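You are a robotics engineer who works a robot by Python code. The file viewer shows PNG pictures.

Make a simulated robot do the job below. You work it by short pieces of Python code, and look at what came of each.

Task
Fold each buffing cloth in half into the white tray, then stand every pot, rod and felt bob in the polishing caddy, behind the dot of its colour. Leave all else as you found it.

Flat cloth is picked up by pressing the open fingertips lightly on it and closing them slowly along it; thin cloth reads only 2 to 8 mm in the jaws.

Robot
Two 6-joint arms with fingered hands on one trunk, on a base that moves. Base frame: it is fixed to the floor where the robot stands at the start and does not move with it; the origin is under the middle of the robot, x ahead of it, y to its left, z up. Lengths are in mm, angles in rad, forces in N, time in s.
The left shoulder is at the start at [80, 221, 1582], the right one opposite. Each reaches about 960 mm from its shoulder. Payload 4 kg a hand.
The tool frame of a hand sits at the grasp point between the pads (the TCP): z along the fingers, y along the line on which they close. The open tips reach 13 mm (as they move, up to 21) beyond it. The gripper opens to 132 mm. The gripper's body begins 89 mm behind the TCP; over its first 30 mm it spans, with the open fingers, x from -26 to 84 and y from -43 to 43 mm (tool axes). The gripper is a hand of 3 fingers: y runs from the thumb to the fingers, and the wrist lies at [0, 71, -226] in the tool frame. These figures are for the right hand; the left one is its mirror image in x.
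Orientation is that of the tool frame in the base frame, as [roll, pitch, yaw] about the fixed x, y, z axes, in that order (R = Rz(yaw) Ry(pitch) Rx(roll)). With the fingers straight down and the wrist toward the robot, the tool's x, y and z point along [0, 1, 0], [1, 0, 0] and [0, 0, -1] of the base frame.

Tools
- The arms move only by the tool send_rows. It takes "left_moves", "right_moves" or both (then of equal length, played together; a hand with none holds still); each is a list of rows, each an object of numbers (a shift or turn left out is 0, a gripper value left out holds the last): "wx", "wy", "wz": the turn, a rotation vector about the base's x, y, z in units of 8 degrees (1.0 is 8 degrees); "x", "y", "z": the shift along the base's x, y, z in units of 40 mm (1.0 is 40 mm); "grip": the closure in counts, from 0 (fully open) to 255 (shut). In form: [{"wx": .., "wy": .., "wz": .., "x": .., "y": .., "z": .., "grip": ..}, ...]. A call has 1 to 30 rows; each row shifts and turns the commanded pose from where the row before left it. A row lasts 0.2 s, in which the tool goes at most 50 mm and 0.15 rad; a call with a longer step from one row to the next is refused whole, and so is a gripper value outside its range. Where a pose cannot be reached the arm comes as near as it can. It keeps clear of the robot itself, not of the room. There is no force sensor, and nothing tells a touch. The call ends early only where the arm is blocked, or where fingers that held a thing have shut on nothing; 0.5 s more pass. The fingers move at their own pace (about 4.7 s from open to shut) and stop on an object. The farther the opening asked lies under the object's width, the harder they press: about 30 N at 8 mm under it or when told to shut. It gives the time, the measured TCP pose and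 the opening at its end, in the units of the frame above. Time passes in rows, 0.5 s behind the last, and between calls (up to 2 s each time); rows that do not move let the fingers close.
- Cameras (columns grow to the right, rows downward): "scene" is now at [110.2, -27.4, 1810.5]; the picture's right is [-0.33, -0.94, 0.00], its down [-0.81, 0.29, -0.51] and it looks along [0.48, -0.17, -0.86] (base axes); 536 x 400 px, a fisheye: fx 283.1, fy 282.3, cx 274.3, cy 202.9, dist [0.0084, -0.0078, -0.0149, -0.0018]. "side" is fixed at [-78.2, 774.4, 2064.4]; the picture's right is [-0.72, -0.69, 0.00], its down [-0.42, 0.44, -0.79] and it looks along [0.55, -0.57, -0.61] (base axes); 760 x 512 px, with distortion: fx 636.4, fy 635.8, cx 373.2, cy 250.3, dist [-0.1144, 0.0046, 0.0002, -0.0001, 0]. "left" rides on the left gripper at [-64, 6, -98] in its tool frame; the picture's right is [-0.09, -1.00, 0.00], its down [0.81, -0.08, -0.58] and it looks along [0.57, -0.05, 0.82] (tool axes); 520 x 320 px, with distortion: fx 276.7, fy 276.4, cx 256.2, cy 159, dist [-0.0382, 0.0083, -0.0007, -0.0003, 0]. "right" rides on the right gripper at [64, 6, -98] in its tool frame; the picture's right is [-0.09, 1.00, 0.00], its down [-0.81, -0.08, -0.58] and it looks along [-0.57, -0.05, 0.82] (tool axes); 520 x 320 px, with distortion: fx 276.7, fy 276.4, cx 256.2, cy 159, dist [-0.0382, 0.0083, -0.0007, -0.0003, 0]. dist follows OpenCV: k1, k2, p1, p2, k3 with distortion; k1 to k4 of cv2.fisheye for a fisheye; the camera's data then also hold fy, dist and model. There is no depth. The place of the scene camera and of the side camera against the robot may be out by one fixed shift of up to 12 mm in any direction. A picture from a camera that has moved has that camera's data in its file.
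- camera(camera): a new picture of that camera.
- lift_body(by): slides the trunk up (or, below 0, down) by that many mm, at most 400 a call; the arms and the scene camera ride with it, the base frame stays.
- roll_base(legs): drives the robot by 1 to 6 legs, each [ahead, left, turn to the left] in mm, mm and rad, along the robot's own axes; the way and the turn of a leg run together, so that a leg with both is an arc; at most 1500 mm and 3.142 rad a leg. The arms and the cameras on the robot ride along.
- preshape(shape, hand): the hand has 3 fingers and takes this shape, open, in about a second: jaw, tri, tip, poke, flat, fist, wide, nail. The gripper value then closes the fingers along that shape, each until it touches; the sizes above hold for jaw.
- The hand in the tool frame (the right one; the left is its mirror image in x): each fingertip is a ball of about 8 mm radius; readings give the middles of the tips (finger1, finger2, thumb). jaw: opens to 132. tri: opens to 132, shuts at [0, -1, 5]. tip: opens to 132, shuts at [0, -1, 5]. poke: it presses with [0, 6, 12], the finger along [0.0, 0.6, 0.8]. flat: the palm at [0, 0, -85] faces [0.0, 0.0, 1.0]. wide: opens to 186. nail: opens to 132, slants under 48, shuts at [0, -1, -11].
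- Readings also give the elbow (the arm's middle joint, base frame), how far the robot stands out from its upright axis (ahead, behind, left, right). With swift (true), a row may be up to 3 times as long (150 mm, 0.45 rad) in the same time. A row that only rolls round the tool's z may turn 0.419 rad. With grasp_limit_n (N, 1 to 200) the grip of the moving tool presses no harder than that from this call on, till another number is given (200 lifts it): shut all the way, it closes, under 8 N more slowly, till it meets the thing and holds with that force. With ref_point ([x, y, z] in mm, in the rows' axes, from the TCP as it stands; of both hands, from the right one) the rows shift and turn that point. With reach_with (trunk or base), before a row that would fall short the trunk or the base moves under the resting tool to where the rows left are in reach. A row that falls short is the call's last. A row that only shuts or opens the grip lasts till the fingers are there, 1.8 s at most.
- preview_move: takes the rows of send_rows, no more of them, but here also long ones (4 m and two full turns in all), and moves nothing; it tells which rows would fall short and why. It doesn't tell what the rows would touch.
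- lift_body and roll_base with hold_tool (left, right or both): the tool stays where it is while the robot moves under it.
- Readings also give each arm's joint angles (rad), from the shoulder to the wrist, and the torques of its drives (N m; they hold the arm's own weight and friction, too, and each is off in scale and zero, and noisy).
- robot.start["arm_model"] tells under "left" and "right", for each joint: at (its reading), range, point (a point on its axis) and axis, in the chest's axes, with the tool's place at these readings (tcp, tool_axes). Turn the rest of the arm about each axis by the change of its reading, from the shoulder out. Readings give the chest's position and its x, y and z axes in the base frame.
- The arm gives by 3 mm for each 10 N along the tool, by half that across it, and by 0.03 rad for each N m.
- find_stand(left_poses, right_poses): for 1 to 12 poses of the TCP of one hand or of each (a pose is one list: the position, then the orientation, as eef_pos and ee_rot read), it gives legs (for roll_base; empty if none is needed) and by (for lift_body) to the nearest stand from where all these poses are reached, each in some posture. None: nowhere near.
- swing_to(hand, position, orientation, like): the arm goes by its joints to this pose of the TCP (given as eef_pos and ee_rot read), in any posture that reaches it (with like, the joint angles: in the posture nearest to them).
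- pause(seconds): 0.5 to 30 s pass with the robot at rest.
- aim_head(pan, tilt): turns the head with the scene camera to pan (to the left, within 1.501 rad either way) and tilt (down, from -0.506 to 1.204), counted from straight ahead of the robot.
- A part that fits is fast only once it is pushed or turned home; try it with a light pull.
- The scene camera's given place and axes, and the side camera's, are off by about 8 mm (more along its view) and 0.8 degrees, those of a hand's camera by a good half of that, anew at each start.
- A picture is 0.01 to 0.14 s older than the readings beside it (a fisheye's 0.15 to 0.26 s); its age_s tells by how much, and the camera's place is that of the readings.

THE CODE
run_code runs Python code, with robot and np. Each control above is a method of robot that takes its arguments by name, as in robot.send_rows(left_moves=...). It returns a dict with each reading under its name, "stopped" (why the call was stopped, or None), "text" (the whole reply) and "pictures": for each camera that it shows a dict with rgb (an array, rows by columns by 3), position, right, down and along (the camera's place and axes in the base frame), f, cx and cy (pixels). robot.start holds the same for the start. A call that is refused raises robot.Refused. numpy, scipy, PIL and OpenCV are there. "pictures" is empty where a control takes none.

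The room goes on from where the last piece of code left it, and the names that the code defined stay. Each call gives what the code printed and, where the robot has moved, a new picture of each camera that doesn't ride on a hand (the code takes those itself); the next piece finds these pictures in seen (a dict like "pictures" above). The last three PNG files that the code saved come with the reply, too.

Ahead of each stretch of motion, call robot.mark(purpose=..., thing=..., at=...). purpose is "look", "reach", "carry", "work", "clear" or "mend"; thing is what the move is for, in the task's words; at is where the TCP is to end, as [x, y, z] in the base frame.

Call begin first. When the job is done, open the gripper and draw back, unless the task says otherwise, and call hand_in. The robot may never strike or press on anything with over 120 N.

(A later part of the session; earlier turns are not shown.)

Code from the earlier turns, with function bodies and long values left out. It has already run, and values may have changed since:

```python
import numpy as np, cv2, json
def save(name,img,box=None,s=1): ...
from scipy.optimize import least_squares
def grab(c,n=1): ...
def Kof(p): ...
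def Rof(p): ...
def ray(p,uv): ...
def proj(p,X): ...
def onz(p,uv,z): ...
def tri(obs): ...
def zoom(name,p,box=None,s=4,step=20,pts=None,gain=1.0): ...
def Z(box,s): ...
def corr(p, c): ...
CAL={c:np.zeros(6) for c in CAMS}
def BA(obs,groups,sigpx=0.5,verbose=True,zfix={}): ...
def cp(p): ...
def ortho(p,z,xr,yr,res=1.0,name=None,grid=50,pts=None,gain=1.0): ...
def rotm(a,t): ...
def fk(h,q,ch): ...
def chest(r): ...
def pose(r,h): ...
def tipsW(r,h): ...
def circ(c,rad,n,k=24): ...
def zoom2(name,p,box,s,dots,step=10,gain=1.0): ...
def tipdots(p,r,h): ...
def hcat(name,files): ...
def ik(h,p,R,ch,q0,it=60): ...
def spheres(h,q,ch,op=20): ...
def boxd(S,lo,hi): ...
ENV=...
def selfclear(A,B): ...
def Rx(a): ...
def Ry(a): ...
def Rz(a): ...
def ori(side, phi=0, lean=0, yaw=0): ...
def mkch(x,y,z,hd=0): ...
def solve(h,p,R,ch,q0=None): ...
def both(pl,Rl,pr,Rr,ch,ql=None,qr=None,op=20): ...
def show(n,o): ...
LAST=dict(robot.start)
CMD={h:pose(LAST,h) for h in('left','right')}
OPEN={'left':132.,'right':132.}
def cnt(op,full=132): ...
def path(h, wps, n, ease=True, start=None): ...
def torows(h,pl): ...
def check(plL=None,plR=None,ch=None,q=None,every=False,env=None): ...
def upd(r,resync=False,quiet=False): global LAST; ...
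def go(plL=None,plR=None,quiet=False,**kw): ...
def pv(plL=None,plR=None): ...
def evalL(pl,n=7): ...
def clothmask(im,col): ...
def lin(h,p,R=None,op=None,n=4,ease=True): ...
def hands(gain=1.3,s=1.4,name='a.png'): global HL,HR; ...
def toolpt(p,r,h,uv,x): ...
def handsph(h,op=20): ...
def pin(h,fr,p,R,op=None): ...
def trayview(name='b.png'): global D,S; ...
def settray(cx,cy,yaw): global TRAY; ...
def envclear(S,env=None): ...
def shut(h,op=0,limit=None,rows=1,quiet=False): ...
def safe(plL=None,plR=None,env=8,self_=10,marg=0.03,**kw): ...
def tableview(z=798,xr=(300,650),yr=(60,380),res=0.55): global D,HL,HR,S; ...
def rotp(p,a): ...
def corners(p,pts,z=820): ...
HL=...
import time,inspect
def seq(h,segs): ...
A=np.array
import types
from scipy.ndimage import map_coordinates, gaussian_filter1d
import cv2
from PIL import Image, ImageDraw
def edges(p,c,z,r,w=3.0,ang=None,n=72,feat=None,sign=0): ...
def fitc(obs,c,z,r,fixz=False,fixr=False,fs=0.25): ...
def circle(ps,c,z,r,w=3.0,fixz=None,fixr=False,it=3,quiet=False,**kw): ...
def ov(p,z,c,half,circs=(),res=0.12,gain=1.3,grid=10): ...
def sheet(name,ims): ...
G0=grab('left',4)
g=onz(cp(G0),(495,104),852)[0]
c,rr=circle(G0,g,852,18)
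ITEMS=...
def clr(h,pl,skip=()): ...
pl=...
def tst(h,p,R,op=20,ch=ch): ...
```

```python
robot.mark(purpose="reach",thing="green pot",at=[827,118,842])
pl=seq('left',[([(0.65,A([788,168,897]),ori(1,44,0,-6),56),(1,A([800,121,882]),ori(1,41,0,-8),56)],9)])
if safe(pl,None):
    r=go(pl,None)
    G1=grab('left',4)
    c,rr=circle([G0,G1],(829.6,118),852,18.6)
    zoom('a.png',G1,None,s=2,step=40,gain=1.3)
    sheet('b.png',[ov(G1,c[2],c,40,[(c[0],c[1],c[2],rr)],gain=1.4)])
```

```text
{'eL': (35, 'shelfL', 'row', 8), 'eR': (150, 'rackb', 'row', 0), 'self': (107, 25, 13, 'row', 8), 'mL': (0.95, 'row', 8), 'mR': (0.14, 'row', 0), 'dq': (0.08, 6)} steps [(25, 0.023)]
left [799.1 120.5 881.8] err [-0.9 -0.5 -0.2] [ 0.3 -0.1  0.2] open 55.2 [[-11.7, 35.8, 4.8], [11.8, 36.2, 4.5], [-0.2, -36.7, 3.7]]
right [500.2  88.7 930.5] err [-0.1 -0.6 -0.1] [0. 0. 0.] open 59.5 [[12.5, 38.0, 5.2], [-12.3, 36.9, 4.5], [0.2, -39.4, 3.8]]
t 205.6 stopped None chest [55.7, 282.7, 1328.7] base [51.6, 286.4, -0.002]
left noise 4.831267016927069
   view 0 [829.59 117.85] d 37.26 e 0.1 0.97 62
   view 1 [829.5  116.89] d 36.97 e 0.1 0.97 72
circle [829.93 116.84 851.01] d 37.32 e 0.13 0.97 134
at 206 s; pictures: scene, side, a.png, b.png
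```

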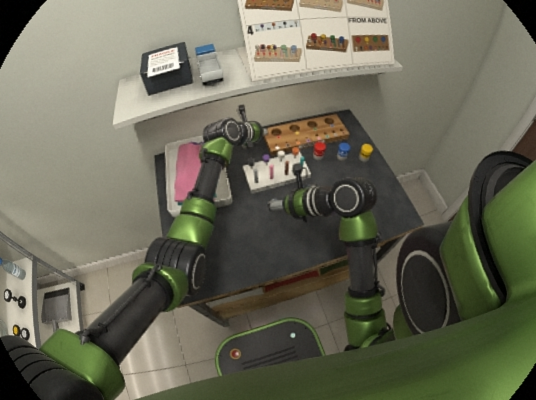

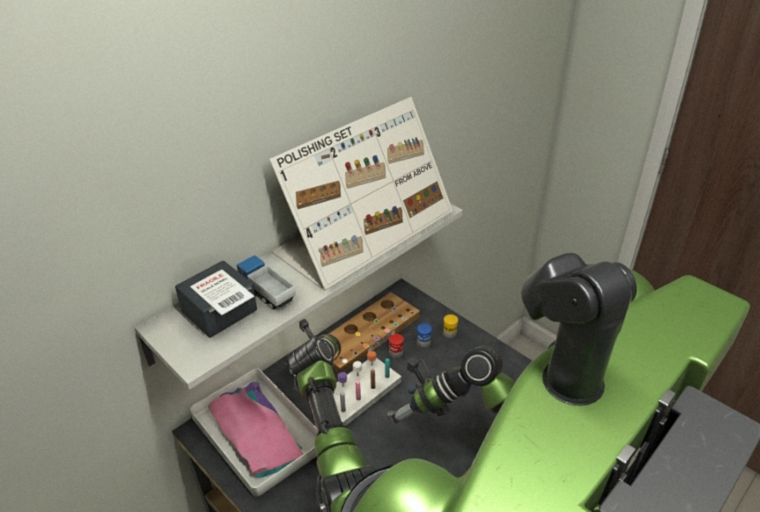

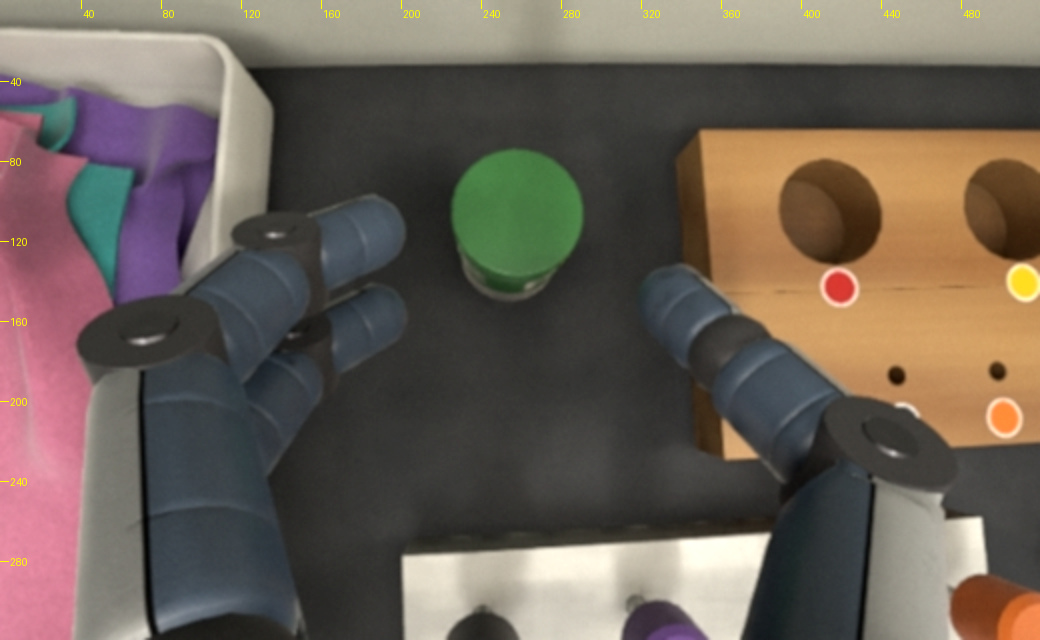

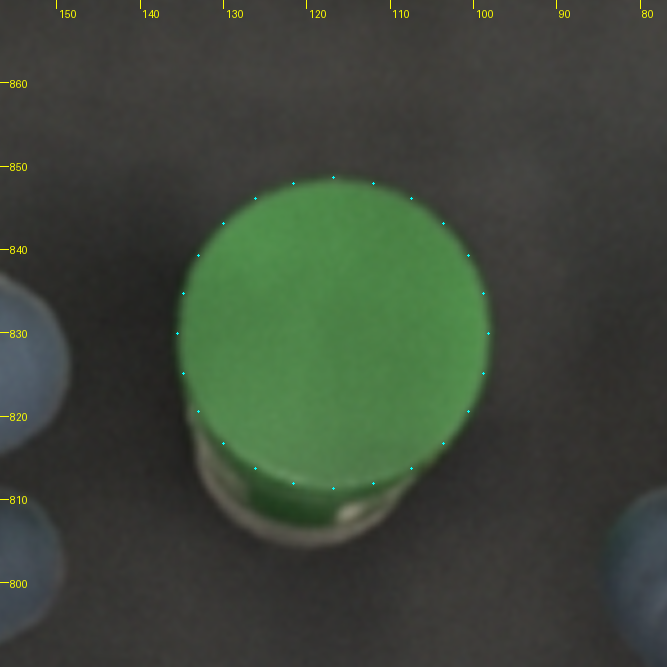

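```python
w=onz(cp(G1),(415,105),824)[0]; cw,rw=circle(G1,w,824,19)
h1=onz(cp(G1),(448.5,187.5),824)[0]; ch1,rh1=circle(G1,h1,824,3,w=2)
h2=onz(cp(G1),(499,185),824)[0]; ch2,rh2=circle(G1,h2,824,3,w=2)
sheet('a.png',[ov(G1,824,cw,30,[(cw[0],cw[1],824,rw),(cw[0],cw[1],804,rw)],gain=1.4,res=0.1),ov(G1,824,(ch1+ch2)/2,30,[(ch1[0],ch1[1],824,rh1),(ch2[0],ch2[1],824,rh2)],gain=1.2,res=0.1)])
cb,rb=circle(G0,(829.9,116.8),797,18,w=2,ang=(40,200),n=40)
```

```text
circle [832.96   5.34 824.  ] d 37.85 e 0.1 0.99 72
circle [774.69 -11.01 824.  ] d 6.24 e 0.0 1.0 72
circle [773.51 -48.89 824.  ] d 6.25 e 0.0 1.0 72
circle [830.68 116.09 797.  ] d 36.66 e 0.2 0.75 40
at 206 s; pictures: a.png
```

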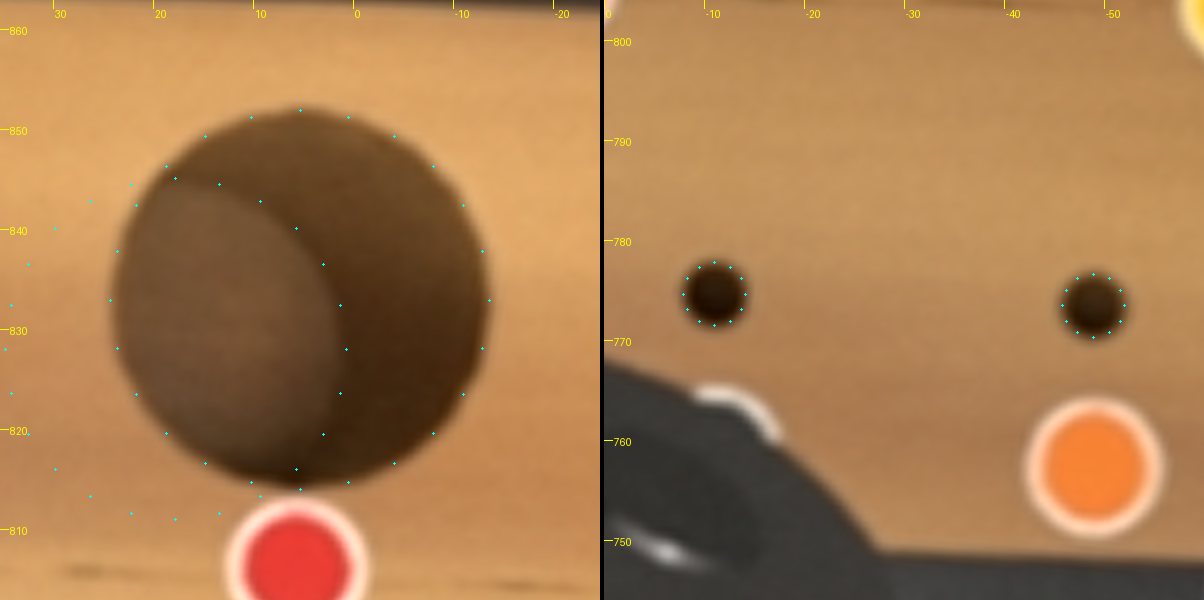

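```python
RP=ori(1,36,0,-8)
pg=A([827.6,118.2,839])
pl=seq('left',[([(0.6,A([818,119,855]),ori(1,37.5,0,-8),54),(1,pg,RP,46)],6)])
if safe(pl,None):
    r=go(pl,None)
    G2=grab('left',3)
    c,rr=circle([G0,G1,G2],(829.9,116.8),851,18.6)
    p_,R_=pose(r,'left'); print('lid in tool',((c-p_)@R_).round(2), 'axis at tip level',((A([c[0],c[1],p_[2]-3.6])-p_)@R_).round(2))
    zoom('a.png',G2,None,s=2,step=40,gain=1.3)
```

```text
{'eL': (27, 'caddy', 'row', 5), 'eR': (150, 'rackb', 'row', 0), 'self': (107, 25, 13, 'row', 0), 'mL': (0.4, 'row', 5), 'mR': (0.13, 'row', 0), 'dq': (0.11, 4)} steps [(11, 0.021)]
left [828.  117.7 838.3] err [ 0.4 -0.5 -0.7] [-0.   0.2 -0.1] open 45.2 [[-12.0, 30.7, 5.8], [11.8, 30.5, 6.4], [0.1, -32.5, 3.7]]
right [500.2  88.7 930.5] err [-0.1 -0.6 -0.1] [0. 0. 0.] open 59.5 [[12.5, 38.0, 5.2], [-12.3, 36.9, 4.5], [0.2, -39.4, 3.8]]
t 207.7 stopped None chest [56.0, 282.6, 1328.7] base [51.6, 286.4, -0.002]
left noise 3.3018946974687355
   view 0 [830.07 116.82] d 37.47 e 0.1 0.97 62
   view 1 [829.8 116.8] d 37.21 e 0.1 0.97 72
   view 2 [829.55 116.79] d 37.24 e 0.01 1.0 72
circle [829.72 116.84 851.12] d 37.28 e 0.13 0.96 206
lid in tool [-8.98 -0.61 -9.33] axis at tip level [ 0.62 -0.6   3.99]
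at 208 s; pictures: scene, side, a.png
```

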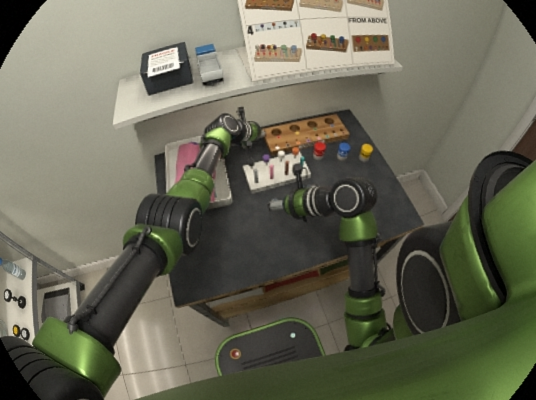

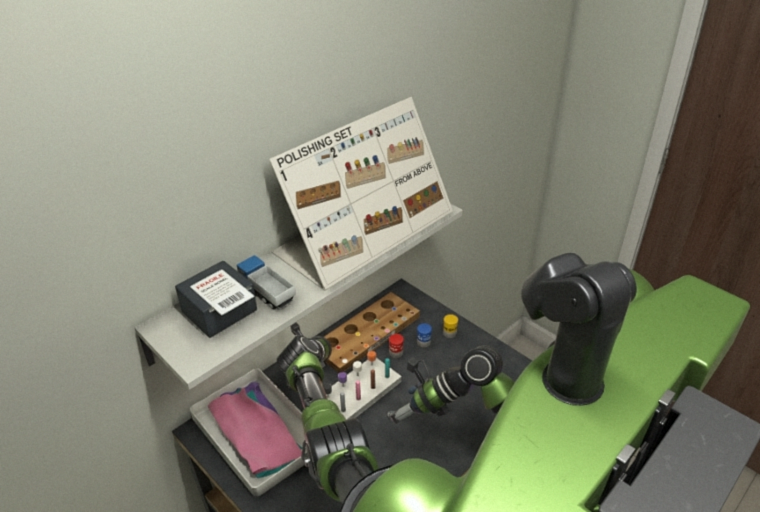

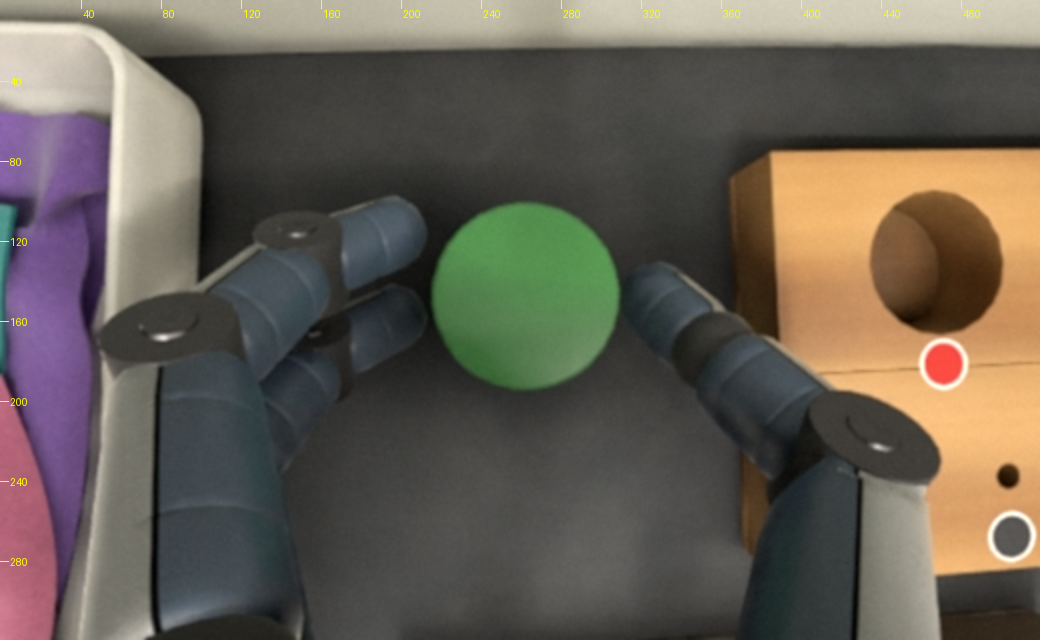

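```python
T=tipsW(r,'left'); print(T.round(1))
q=cp(G2); o=A(q['position'])
dots=[]
for t in T:
    dv=(t-o)/np.linalg.norm(t-o); e1=np.cross(dv,[0,1,0]); e1/=np.linalg.norm(e1); e2=np.cross(dv,e1)
    for a in np.linspace(0,2*np.pi,16,endpoint=False): dots.append(t+8*(np.cos(a)*e1+np.sin(a)*e2))
def ballview(p,T,box,s=5,gain=1.6,name='a.png',rad=8,extra=()):
    q=cp(p); o=A(q['position']); P=[]
    for t in T:
        dv=(t-o)/np.linalg.norm(t-o); e1=np.cross(dv,[0,1,0]); e1/=np.linalg.norm(e1); e2=np.cross(dv,e1)
        P+=[t+rad*(np.cos(a)*e1+np.sin(a)*e2) for a in np.linspace(0,2*np.pi,16,endpoint=False)]
    P+=list(extra)
    uv=np.asarray(proj(q,A(P))).reshape(-1,2)
    im=np.clip(np.asarray(p['rgb'],float)*gain,0,255).astype(np.uint8)[box[1]:box[3],box[0]:box[2]]
    I=Image.fromarray(im).resize((im.shape[1]*s,im.shape[0]*s),Image.BICUBIC); D_=ImageDraw.Draw(I)
    for u,v in uv:
        u=(u-box[0]+0.5)*s; v=(v-box[1]+0.5)*s; D_.ellipse([u-1.5,v-1.5,u+1.5,v+1.5],fill='cyan')
    if name: I.save(name)
    return I
ballview(G2,T,(150,80,380,210))
```

```text
[[845.3 146.2 840.6]
 [826.5 148.7 826.2]
 [825.5  85.2 835.3]]
at 208 s; pictures: a.png
```

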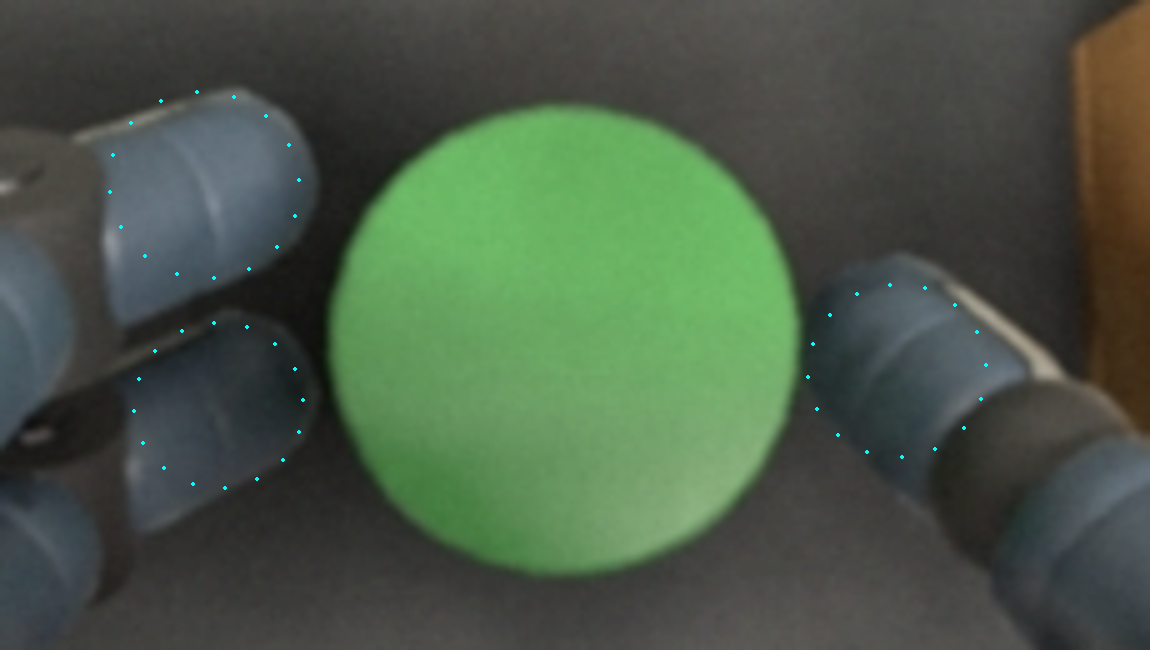

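```python
r=go([(pg,RP,38),(pg,RP,30)],None,grasp_limit_n=12,quiet=True)
r=shut('left',0,12)
G3=grab('left',3)
c3,rr=circle(G3,(829.9,116.8),851.1,18.6,fixr=True,fixz=False,it=2) if False else circle(G3,(829.9,116.8),851.1,18.64)
print(tipsW(r,'left').round(1))
ballview(G3,tipsW(r,'left'),(150,80,380,210))
```

```text
left [827.5 117.8 838.8] err [-0.1 -0.4 -0.2] [-0.   0.2 -0.1] open 31.5 [[-11.7, 22.4, 4.6], [11.3, 24.3, 5.5], [0.4, -22.5, 3.1]]
right [500.3  88.7 930.5] err [ 0.  -0.6 -0.1] [0. 0. 0.] open 59.5 [[12.5, 38.0, 5.2], [-12.3, 36.9, 4.5], [0.2, -39.4, 3.8]]
t 209.9 stopped None chest [55.9, 282.6, 1328.6] base [51.6, 286.4, -0.002]
left noise 2.922549399541031
circle [828.96 118.2  851.1 ] d 37.28 e 0.1 1.0 72
[[842.7 138.3 841.9]
 [825.1 142.7 827.7]
 [825.8  95.3 836.1]]
at 210 s; pictures: scene, side, a.png
```

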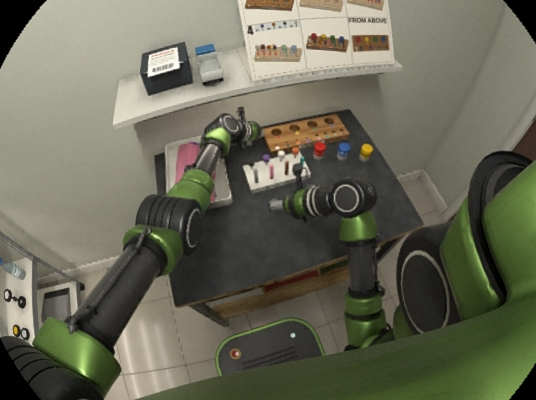

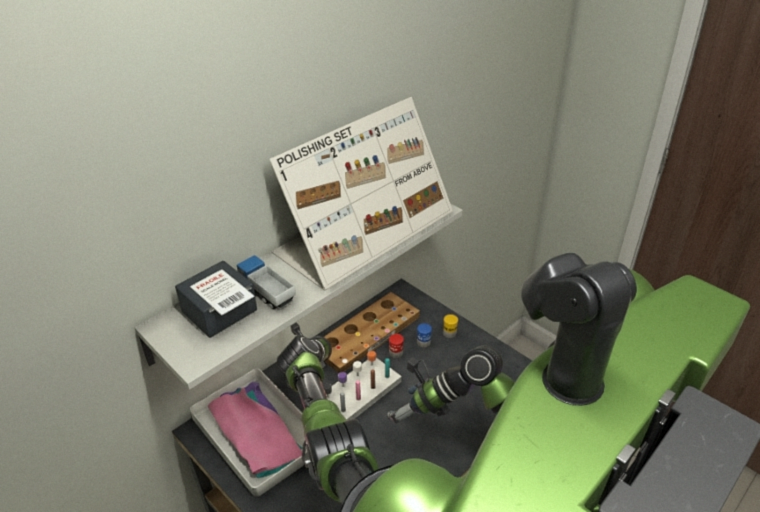

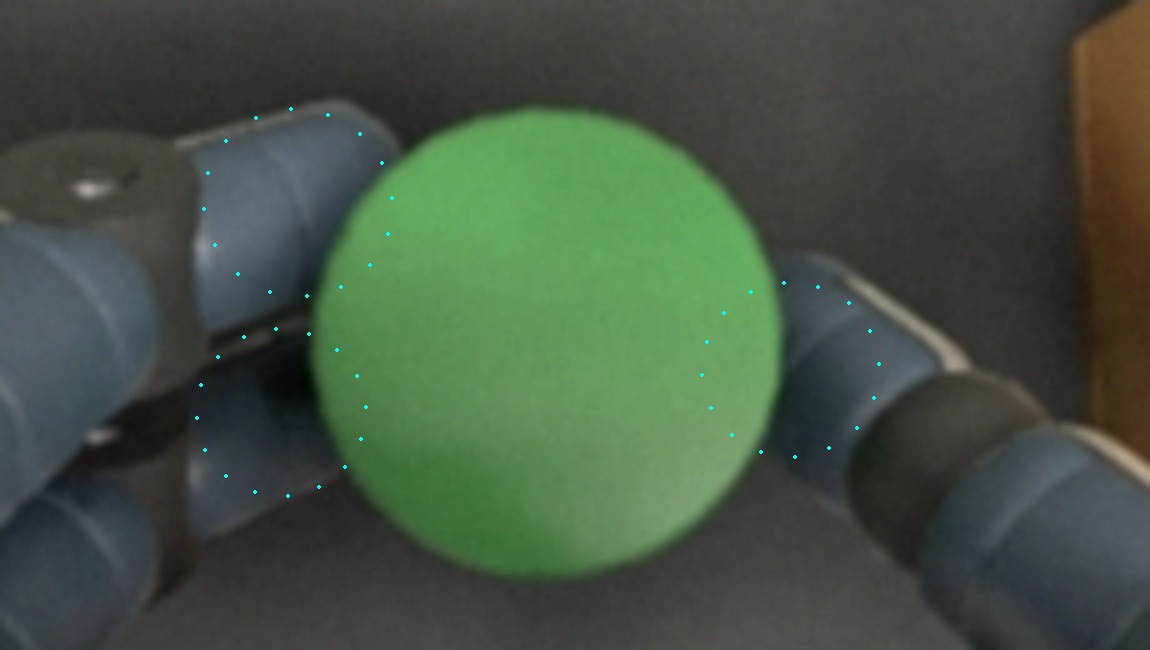

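```python
pG,RG=pose(r,'left'); LIDT=(c3-pG)@RG; print('lid in tool',LIDT.round(2))
robot.mark(purpose="carry",thing="green pot",at=[826,-133,846])
pl=seq('left',[([(0.5,A([822,118,868]),RP,0),(1,A([772,118,882]),RP,0)],7)])
print(clr('left',pl,['pgreen']))
ok=safe(pl,None)
# sweep check for the roll
for dy in (0,-60,-120,-180,-251):
    S_=spheres('left',solve('left',pl[-1][0],RP,chest(LAST),A(LAST['left_joint angles']))[0],chest(LAST),30); S_=A(S_); S_[:,1]+=dy
    S2=A(spheres('right',A(LAST['right_joint angles']),chest(LAST),60)); S2[:,1]+=dy
    print(dy,envclear(S_),envclear(S2),clr('left',[(pl[-1][0]+[0,dy,0],RP,30)],['pgreen'])[:2],clr('right',[(CMD['right'][0]+[0,dy,0],CMD['right'][1],60)])[:2])
```

```text
lid in tool [-8.32  0.59 -9.16]
(41.3, 'bblack', 'sph', 1, 'row', 6)
{'eL': (19, 'shelfL', 'row', 3), 'eR': (150, 'rackb', 'row', 0), 'self': (103, 25, 13, 'row', 6), 'mL': (0.47, 'row', 0), 'mR': (0.13, 'row', 0), 'dq': (0.13, 4)} steps [(18, 0.0)]
0 (35, 'shelfL') (153, 'rackb') (44.5, 'bblack') (134.5, 'rbrown')
-60 (29, 'shelfM') (153, 'rackb') (42.8, 'bpurple') (132.9, 'rteal')
-120 (28, 'shelfM') (154, 'rackb') (42.6, 'bwhite') (140.1, 'rteal')
-180 (28, 'shelfM') (155, 'rackb') (43.8, 'borange') (143.7, 'rteal')
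-251 (28, 'shelfM') (175, 'rackb') (45.4, 'pred') (137.0, 'pyellow')
at 210 s; pictures: scene, side
```

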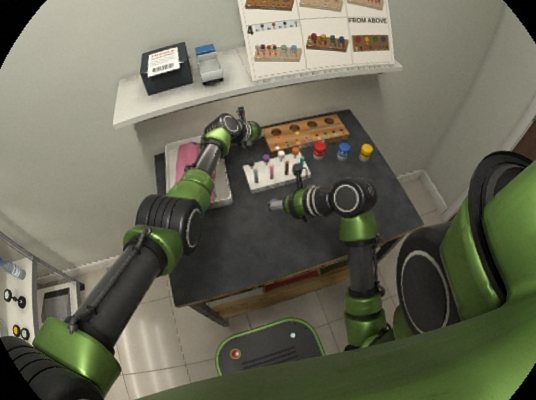

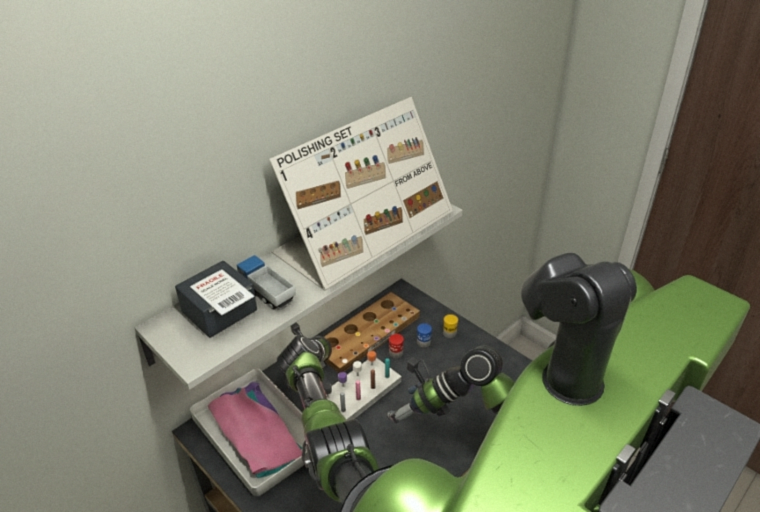

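```python
r=go(pl,None)
G4=grab('left',4)
p_,R_=pose(r,'left'); e=p_+R_@LIDT; print('expect lid',e.round(2)); circle(G4,e,e[2],18.64)
r=robot.roll_base(legs=[[0,-251,0]])
upd(r,resync=True)
G5=grab('left',4)
p_,R_=pose(r,'left'); e=p_+R_@LIDT; print('expect lid',e.round(2)); circle(G5,e,e[2],18.64)
zoom('a.png',G5,None,s=2,step=40,gain=1.3)
zoom('b.png',G4,None,s=2,step=40,gain=1.3)
print(CMD,OPEN)
```

```text
left [771.5 118.5 882.1] err [-0.5  0.5  0.1] [ 0.   0.1 -0.1] open 31.2 [[-11.7, 22.4, 4.6], [11.3, 24.3, 5.5], [0.4, -22.5, 3.1]]
right [500.4  88.8 930.4] err [ 0.1 -0.5 -0.2] [0. 0. 0.] open 59.5 [[12.5, 38.0, 5.2], [-12.3, 36.9, 4.5], [0.2, -39.4, 3.8]]
t 211.9 stopped None chest [55.8, 282.7, 1328.7] base [51.6, 286.4, -0.002]
left noise 2.353761771060496
expect lid [772.94 118.89 894.4 ]
circle [772.84 118.91 894.4 ] d 36.98 e 0.08 1.0 72
left [ 771.  -133.4  881.9] err [0. 0. 0.] [0. 0. 0.] open 31.5 [[-11.7, 22.4, 4.6], [11.3, 24.3, 5.5], [0.4, -22.5, 3.1]]
right [ 500.  -163.1  930.2] err [0. 0. 0.] [0. 0. 0.] open 59.5 [[12.5, 38.0, 5.2], [-12.3, 36.9, 4.5], [0.2, -39.4, 3.8]]
t 214.3 stopped None chest [55.5, 30.6, 1328.6] base [52.1, 35.2, 0.002]
left noise 3.8300812698487197
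expect lid [ 772.46 -133.    894.2 ]
circle [ 772.14 -133.16  894.2 ] d 36.84 e 0.11 0.83 72
{'left': (array([ 771. , -133.4,  881.9]), array([[-8.02847403e-01,  1.41463273e-01,  5.79158173e-01],
       [ 1.14443122e-01,  9.89943388e-01, -8.31556399e-02],
       [-5.85097273e-01, -4.80620176e-04, -8.10962977e-01]])), 'right': (array([ 500. , -163.1,  930.2]), array([[ 7.89378325e-01, -1.81945945e-03,  6.13904349e-01],
       [ 7.89378588e-04, -9.99991773e-01, -3.97873519e-03],
       [ 6.13906538e-01,  3.62533027e-03, -7.89370395e-01]]))} {'left': np.float64(0.0), 'right': np.float64(60.0)}
at 214 s; pictures: scene, side, a.png, b.png
```

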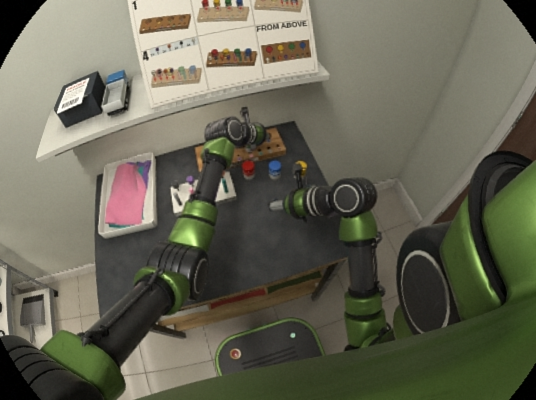

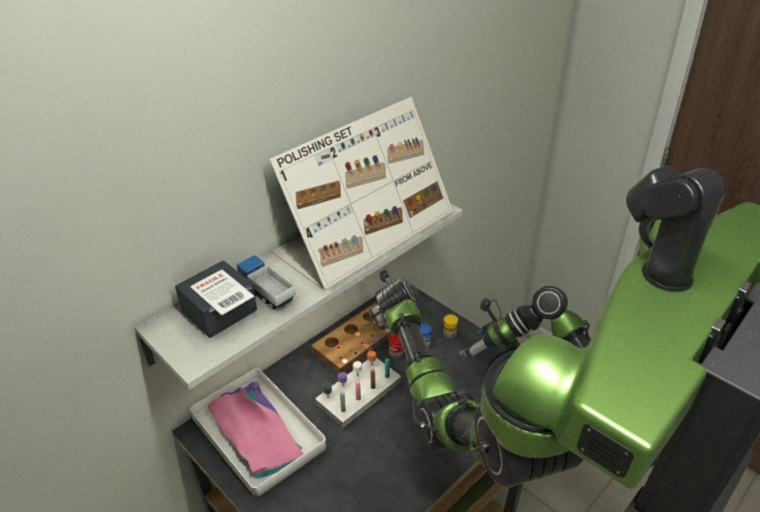

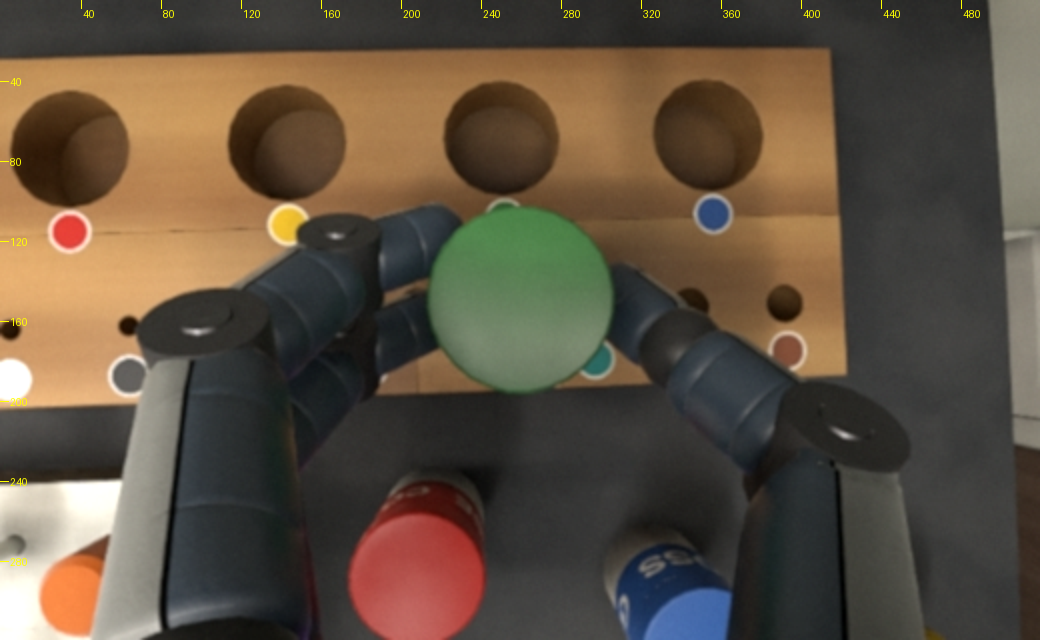

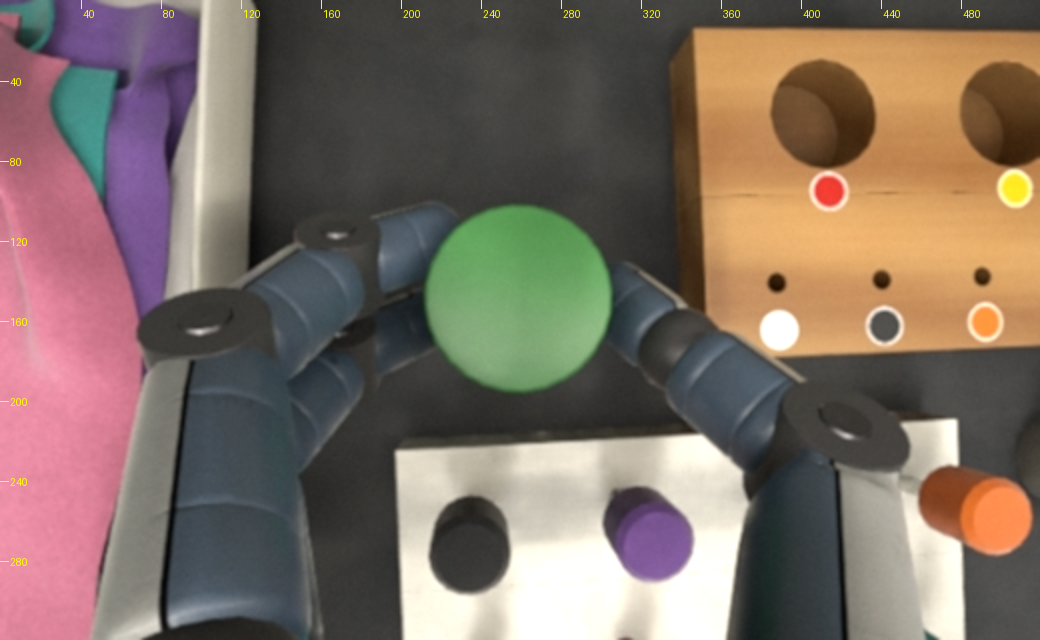

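```python
print('pre-roll red'); cR,rR=circle([G1,G2,G4],(833,5.3),824,19)
for nm,g in (('white',(775.8,27)),('black',(774.7,-11)),('orange',(773.5,-48.9))):
    print(nm); circle([G1,G4] if nm!='white' else [G4],g,824,3.1,w=2.2)
ZC=cR[2]
print('post roll')
W5={}
for nm,uv in (('red',(35,74)),('yellow',(144,71)),('green',(250,69)),('blue',(354,67))):
    g=onz(cp(G5),uv,ZC)[0]; print(nm,end=' '); W5[nm]=circle(G5,g,ZC,19)
for nm,uv,r0 in (('black',(64,163),3.1),('brown',(392,151),6)):
    g=onz(cp(G5),uv,ZC)[0]; print(nm,end=' '); circle(G5,g,ZC,r0,w=2.2)
c=W5['green'][0]
sheet('a.png',[ov(G5,ZC,c,30,[(c[0],c[1],ZC,W5['green'][1]),(c[0],c[1],803,W5['green'][1])],gain=1.4,res=0.1)])
```

```text
pre-roll red
   view 0 [832.96   5.34] d 37.85 e 0.1 0.99 72
   view 1 [832.79   5.5 ] d 37.86 e 0.09 0.99 72
   view 2 [832.5    5.46] d 37.79 e 0.08 0.96 72
circle [832.87   4.98 823.39] d 37.98 e 0.1 0.96 216
white
circle [775.59  26.91 824.  ] d 6.19 e 0.0 1.0 72
black
   view 0 [774.68 -11.02] d 6.24 e 0.01 1.0 72
   view 1 [774.36 -10.92] d 6.25 e 0.0 1.0 72
circle [774.5  -13.4  820.83] d 6.36 e 0.06 1.0 144
orange
   view 0 [773.51 -48.89] d 6.23 e 0.01 1.0 72
   view 1 [773.22 -48.66] d 6.22 e 0.01 1.0 72
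circle [773.33 -51.16 821.57] d 6.32 e 0.11 1.0 144
post roll
red circle [833.07   4.54 823.39] d 38.05 e 0.09 0.97 72
yellow circle [830.89 -65.37 823.39] d 38.01 e 0.09 0.97 72
green circle [ 828.69 -135.2   823.39] d 37.98 e 0.1 0.97 72
blue circle [ 826.49 -205.07  823.39] d 37.97 e 0.1 0.96 72
black circle [774.7  -11.23 823.39] d 6.14 e 0.09 0.86 72
brown circle [ 767.98 -227.41  823.39] d 12.61 e 0.09 1.0 72
at 214 s; pictures: a.png
```

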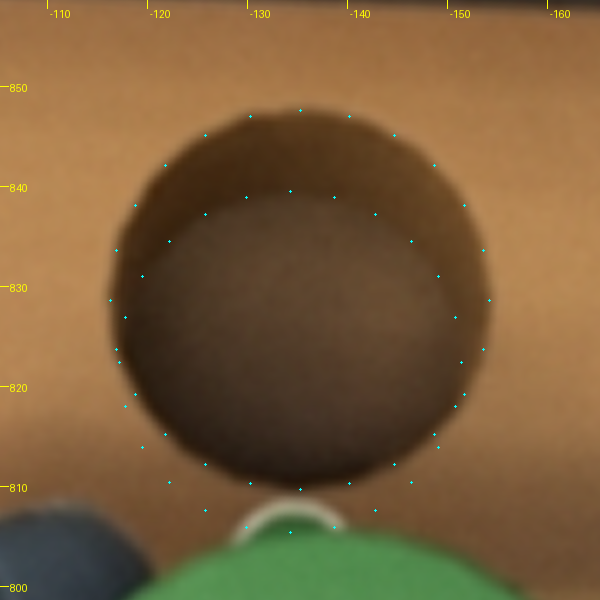

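```python
def silh(p,c,zs,r,w=2.5,feat=None):
    """tangent offsets of a vertical cylinder's two silhouettes at heights zs"""
    q=cp(p); o=A(q['position'],float); im=np.asarray(p['rgb'],float)
    dv=A([c[0]-o[0],c[1]-o[1],0]); dv/=np.linalg.norm(dv); n=A([-dv[1],dv[0],0]); out=[]
    for z in zs:
        e=[]
        for sg in (1,-1):
            ts=np.arange(r-w,r+w,0.1); prs=0
            for dz in (-1,0,1):
                X=A([c[0],c[1],z+dz])+sg*ts[:,None]*n
                uv=np.asarray(proj(q,X)).reshape(-1,2)
                prs=prs+np.stack([map_coordinates(im[...,k],[uv[:,1],uv[:,0]],order=1) for k in range(3)],1)
            g=np.linalg.norm(gaussian_filter1d(prs,3.5,axis=0,order=1,mode='nearest'),axis=1); e.append(ts[g.argmax()])
        L=np.hypot(c[0]-o[0],c[1]-o[1]); rr=(e[0]+e[1])/2; rr=rr*L/np.hypot(L,rr)
        out.append((z,round(2*rr,2),round((e[0]-e[1])/2,2)))
    return out,n
print(silh(G0,(829.72,116.84),[801,804,808,812,818,824,830,836,842,847],18.3))
def held(p,r_,h,e,rad,**kw):
    """lid centre of a held thing, depth from its known size"""
    c,rr=circle(p,e,e[2],rad,quiet=True,**kw); o=A(cp(p)['position'],float)
    c=o+(c-o)*rad/rr; P,R=pose(r_,h); return c,(c-P)@R
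e,LT=held(G5,r,'left',A([772.1,-133.2,894]),18.63); print(e.round(2),LT.round(2),LIDT.round(2))
G6=grab('left',4); e,LT=held(G6,r,'left',A([772.1,-133.2,894]),18.63); print(e.round(2),LT.round(2))
ballview(G6,tipsW(r,'left'),(150,80,380,210))
```

```text
([(801, np.float64(36.25), np.float64(0.5)), (804, np.float64(36.35), np.float64(0.55)), (808, np.float64(36.94), np.float64(0.55)), (812, np.float64(32.59), np.float64(-0.15)), (818, np.float64(35.06), np.float64(1.0)), (824, np.float64(36.94), np.float64(0.05)), (830, np.float64(36.15), np.float64(-0.45)), (836, np.float64(36.35), np.float64(0.25)), (842, np.float64(35.16), np.float64(-0.95)), (847, np.float64(37.43), np.float64(0.3))], array([0.90663565, 0.42191444, 0.        ]))
[ 772.2  -133.24  892.93] [-7.4   0.32 -8.26] [-8.32  0.59 -9.16]
left noise 2.9196683550191973
[ 772.18 -133.25  892.89] [-7.36  0.31 -8.24]
at 214 s; pictures: a.png
```

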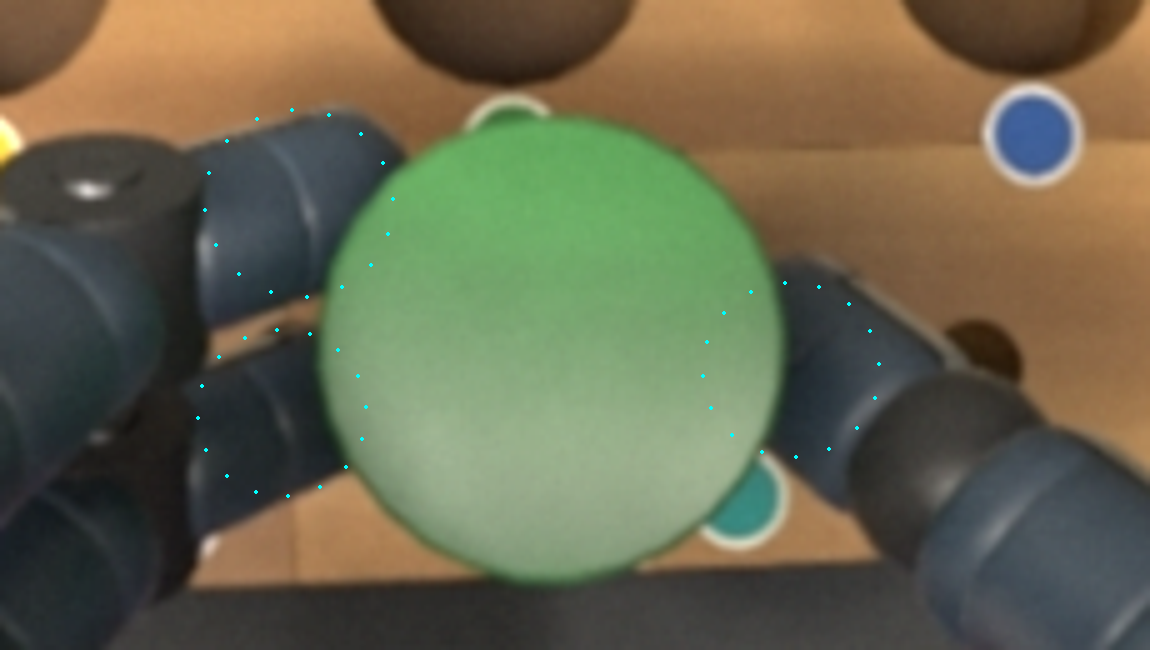

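```python
LT=(A([772.2,-133.2,894.0])-pose(r,'left')[0])@pose(r,'left')[1]
Rh=CMD['left'][1]; p0=CMD['left'][0].copy()
tgt=A([828.5,-134.7]); p1=p0+A([tgt[0]-772.2,tgt[1]+133.2,-12])
pl=seq('left',[([(0.7,p1+A([-10,0,6]),Rh,0),(1,p1,Rh,0)],6)])
if safe(pl,None):
    r=go(pl,None)
    G7=grab('left',4); P,R=pose(r,'left'); e=P+R@LT; print('lid by kinematics',e.round(2)); circle(G7,e,e[2],18.6)
    for nm in ('blue','red','yellow'):
        print(nm,W5[nm][0].round(2),end=' '); circle(G7,W5[nm][0],ZC,19,w=2)
    zoom('a.png',G7,None,s=2,step=40,gain=1.3)
```

```text
{'eL': (11, 'shelfM', 'row', 2), 'eR': (173, 'rackb', 'row', 0), 'self': (106, 25, 13, 'row', 0), 'mL': (0.6, 'row', 5), 'mR': (0.13, 'row', 0), 'dq': (0.09, 2)} steps [(13, 0.0)]
left [ 827.6 -134.1  869.7] err [ 0.3  0.8 -0.2] [-0.  0.  0.] open 31.5 [[-11.9, 21.8, 4.1], [11.3, 24.3, 5.5], [0.4, -22.5, 3.1]]
right [ 499.9 -162.1  930.5] err [-0.1  1.   0.3] [-0.1 -0.  -0. ] open 59.5 [[12.5, 38.0, 5.2], [-12.3, 36.9, 4.5], [0.2, -39.4, 3.8]]
t 216.2 stopped None chest [55.7, 31.6, 1328.6] base [52.1, 35.3, 0.002]
left noise 2.5320148763248373
lid by kinematics [ 828.8 -133.9  881.8]
circle [ 828.55 -133.95  881.8 ] d 37.42 e 0.12 0.93 72
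blue [ 826.49 -205.07  823.39] circle [ 826.54 -204.89  823.39] d 38.26 e 0.11 0.83 72
red [833.07   4.54 823.39] circle [833.14   4.93 823.39] d 38.13 e 0.1 0.96 52
yellow [830.89 -65.37 823.39] circle [832.16 -65.87 823.39] d 37.05 e 0.39 0.51 72
at 216 s; pictures: scene, side, a.png
```

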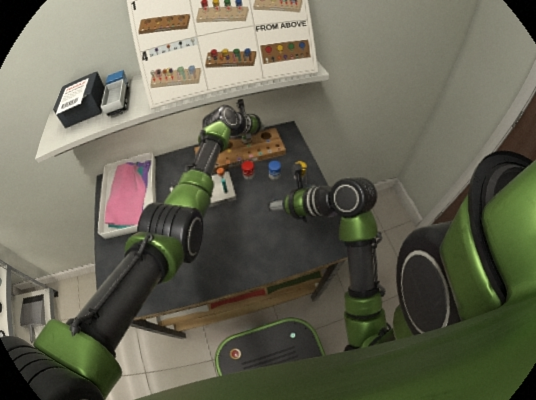

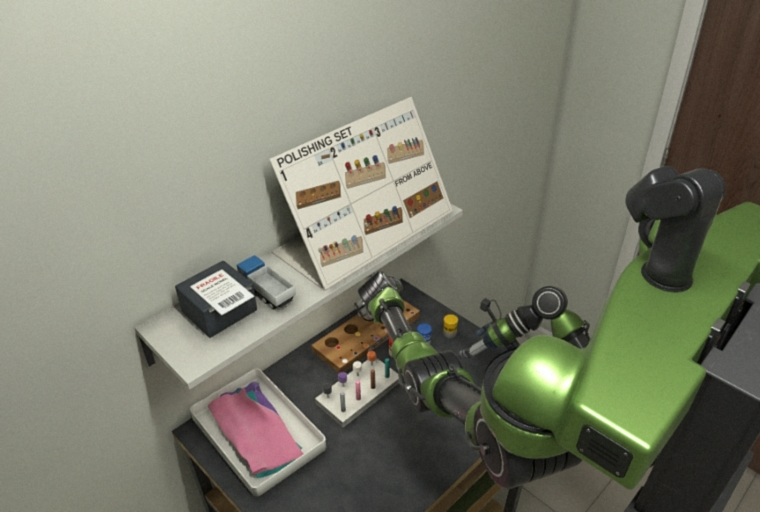

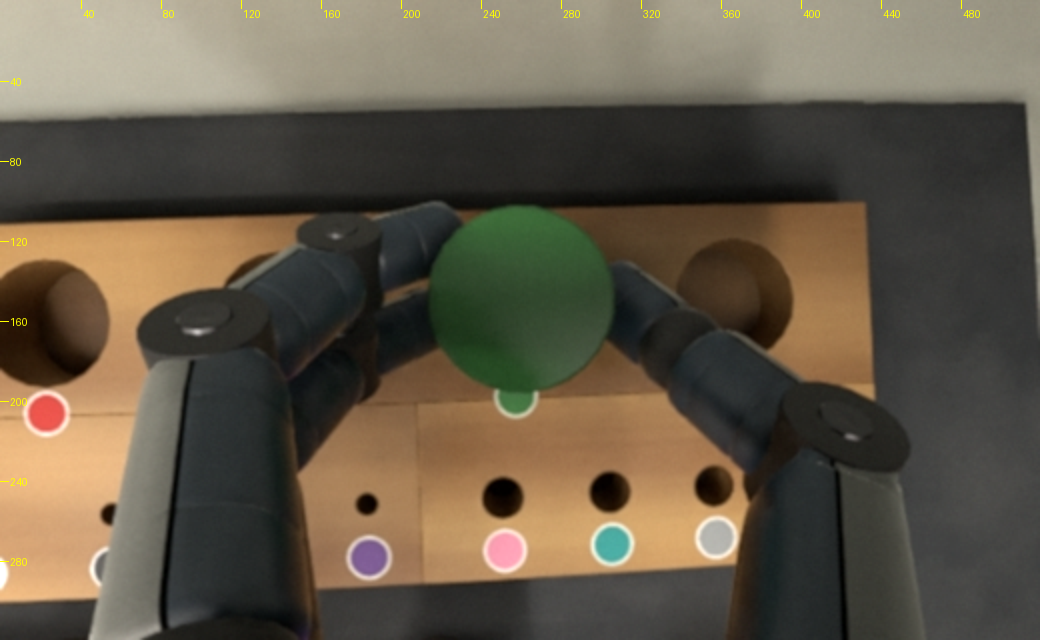

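```python
HOLE={}
for nm,uv,r0 in (('purple',(183.5,252),3.1),('pink',(251,249),6.2),('teal',(305,246),6.2),('grey',(357,243),6.2)):
    g=onz(cp(G7),uv,ZC)[0]; print(nm,end=' '); HOLE[nm]=circle(G7,g,ZC,r0,w=2.2)[0]
p2=CMD['left'][0]+A([0,-0.5,-10])
pl=seq('left',[([(0.3,CMD['left'][0]+A([0,-0.5,-2]),Rh,0),(1,p2,Rh,0)],4,False)])
r=go(pl,None)
G8=grab('left',4); P,R=pose(r,'left'); e=P+R@LT; print('lid by kinematics',e.round(2)); circle(G8,e,e[2],18.6)
print(r['left_joint torques'])
ballview(G8,tipsW(r,'left'),(150,80,380,210))
```

```text
purple circle [772.16 -87.12 823.39] d 6.35 e 0.0 1.0 72
pink circle [ 770.83 -128.26  823.39] d 12.4 e 0.01 1.0 72
teal circle [ 769.81 -161.35  823.39] d 12.51 e 0.01 1.0 72
grey circle [ 768.85 -194.4   823.39] d 12.51 e 0.01 1.0 72
left [ 827.7 -134.7  859.6] err [ 0.4  0.7 -0.3] [-0.  0.  0.] open 31.5 [[-11.9, 21.8, 4.1], [11.3, 24.3, 5.5], [0.4, -22.5, 3.1]]
right [ 500.  -162.2  930.5] err [0.  0.9 0.3] [-0.1 -0.  -0. ] open 59.5 [[12.5, 38.0, 5.2], [-12.3, 36.9, 4.5], [0.2, -39.4, 3.8]]
t 217.6 stopped None chest [55.7, 31.6, 1328.6] base [52.1, 35.3, 0.002]
left noise 2.7886640847709363
lid by kinematics [ 828.9 -134.5  871.7]
circle [ 828.78 -134.47  871.7 ] d 37.21 e 0.1 0.92 72
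[0.15, 30.27, -0.89, 8.06, 0.4, 0.53, -0.13]
at 218 s; pictures: scene, side, a.png
```

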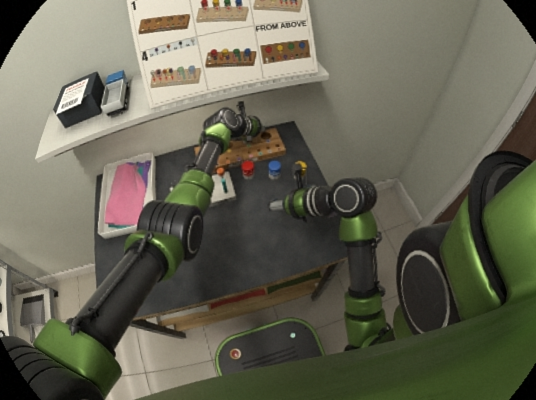

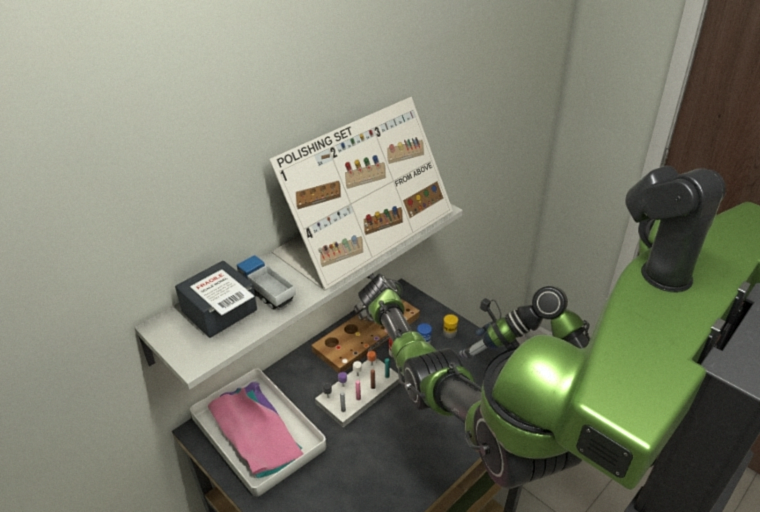

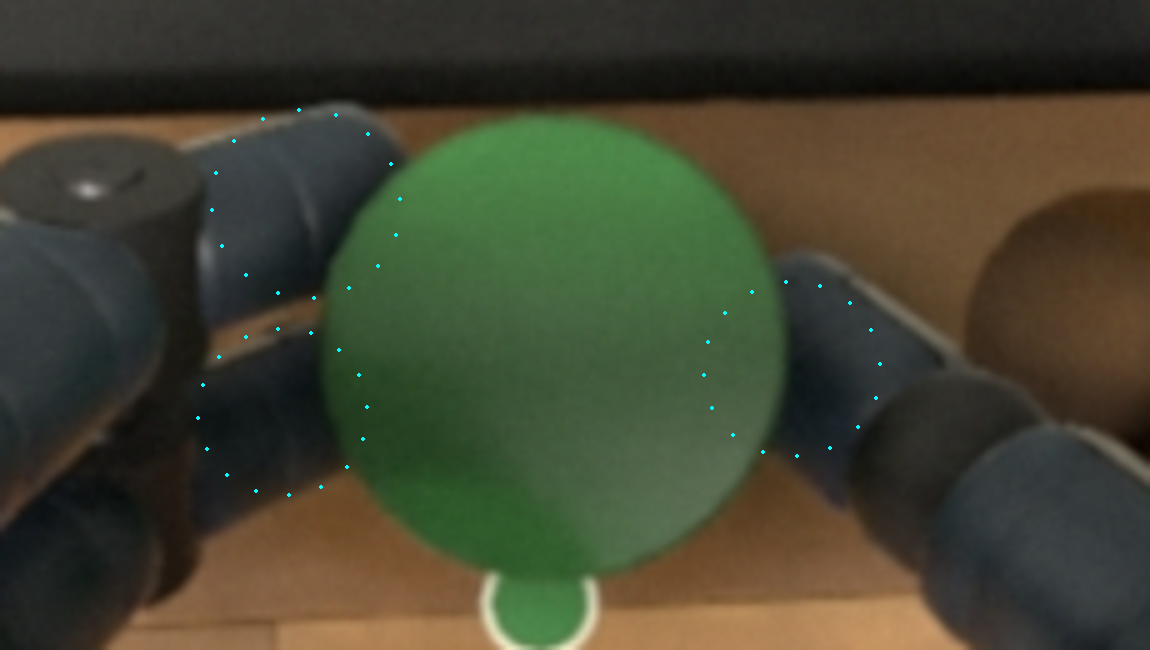

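```python
def tp(p,r_,h,uv,x):
    q=cp(p); P,R=pose(r_,h); o=(A(q['position'])-P)@R; dv=np.asarray(ray(q,uv)).reshape(3)@R
    return (o+dv*(x-o[0])/dv[0]).round(1)
for nm,uv,x in (('DIP far',(167.5,117.5),-21.5),('PIP far',(101,160),-22.5),('thumb IP',(422,211),-11),('thumb DIP',(338,173),0),('thumb DIP top',(340,166),-7)):
    print(nm,tp(G8,r,'left',uv,x))
print(A(handsph('left',31.5))[[0,1,2,3,4,10,11,12,13,14]].round(1))
zoom('a.png',G8,(40,80,480,320),s=3,step=20,gain=1.8)
```

```text
DIP far [-21.5  34.4 -14.6]
PIP far [-22.5  44.3 -43.2]
thumb IP [-11.  -49.4 -42.1]
thumb DIP [  0.  -33.2 -10.8]
thumb DIP top [ -7.  -31.  -15.5]
[[ 12.   23.8   5.    9. ]
 [ 12.   39.  -16.   11. ]
 [ 12.   44.2 -31.   11. ]
 [ 12.   49.5 -47.   13. ]
 [ 12.   39.8 -66.   13. ]
 [  0.  -23.8   5.    9. ]
 [  0.  -33.  -16.   11. ]
 [  0.  -41.2 -31.   11. ]
 [  0.  -49.5 -47.   13. ]
 [  0.  -39.8 -66.   13. ]]
at 218 s; pictures: a.png
```

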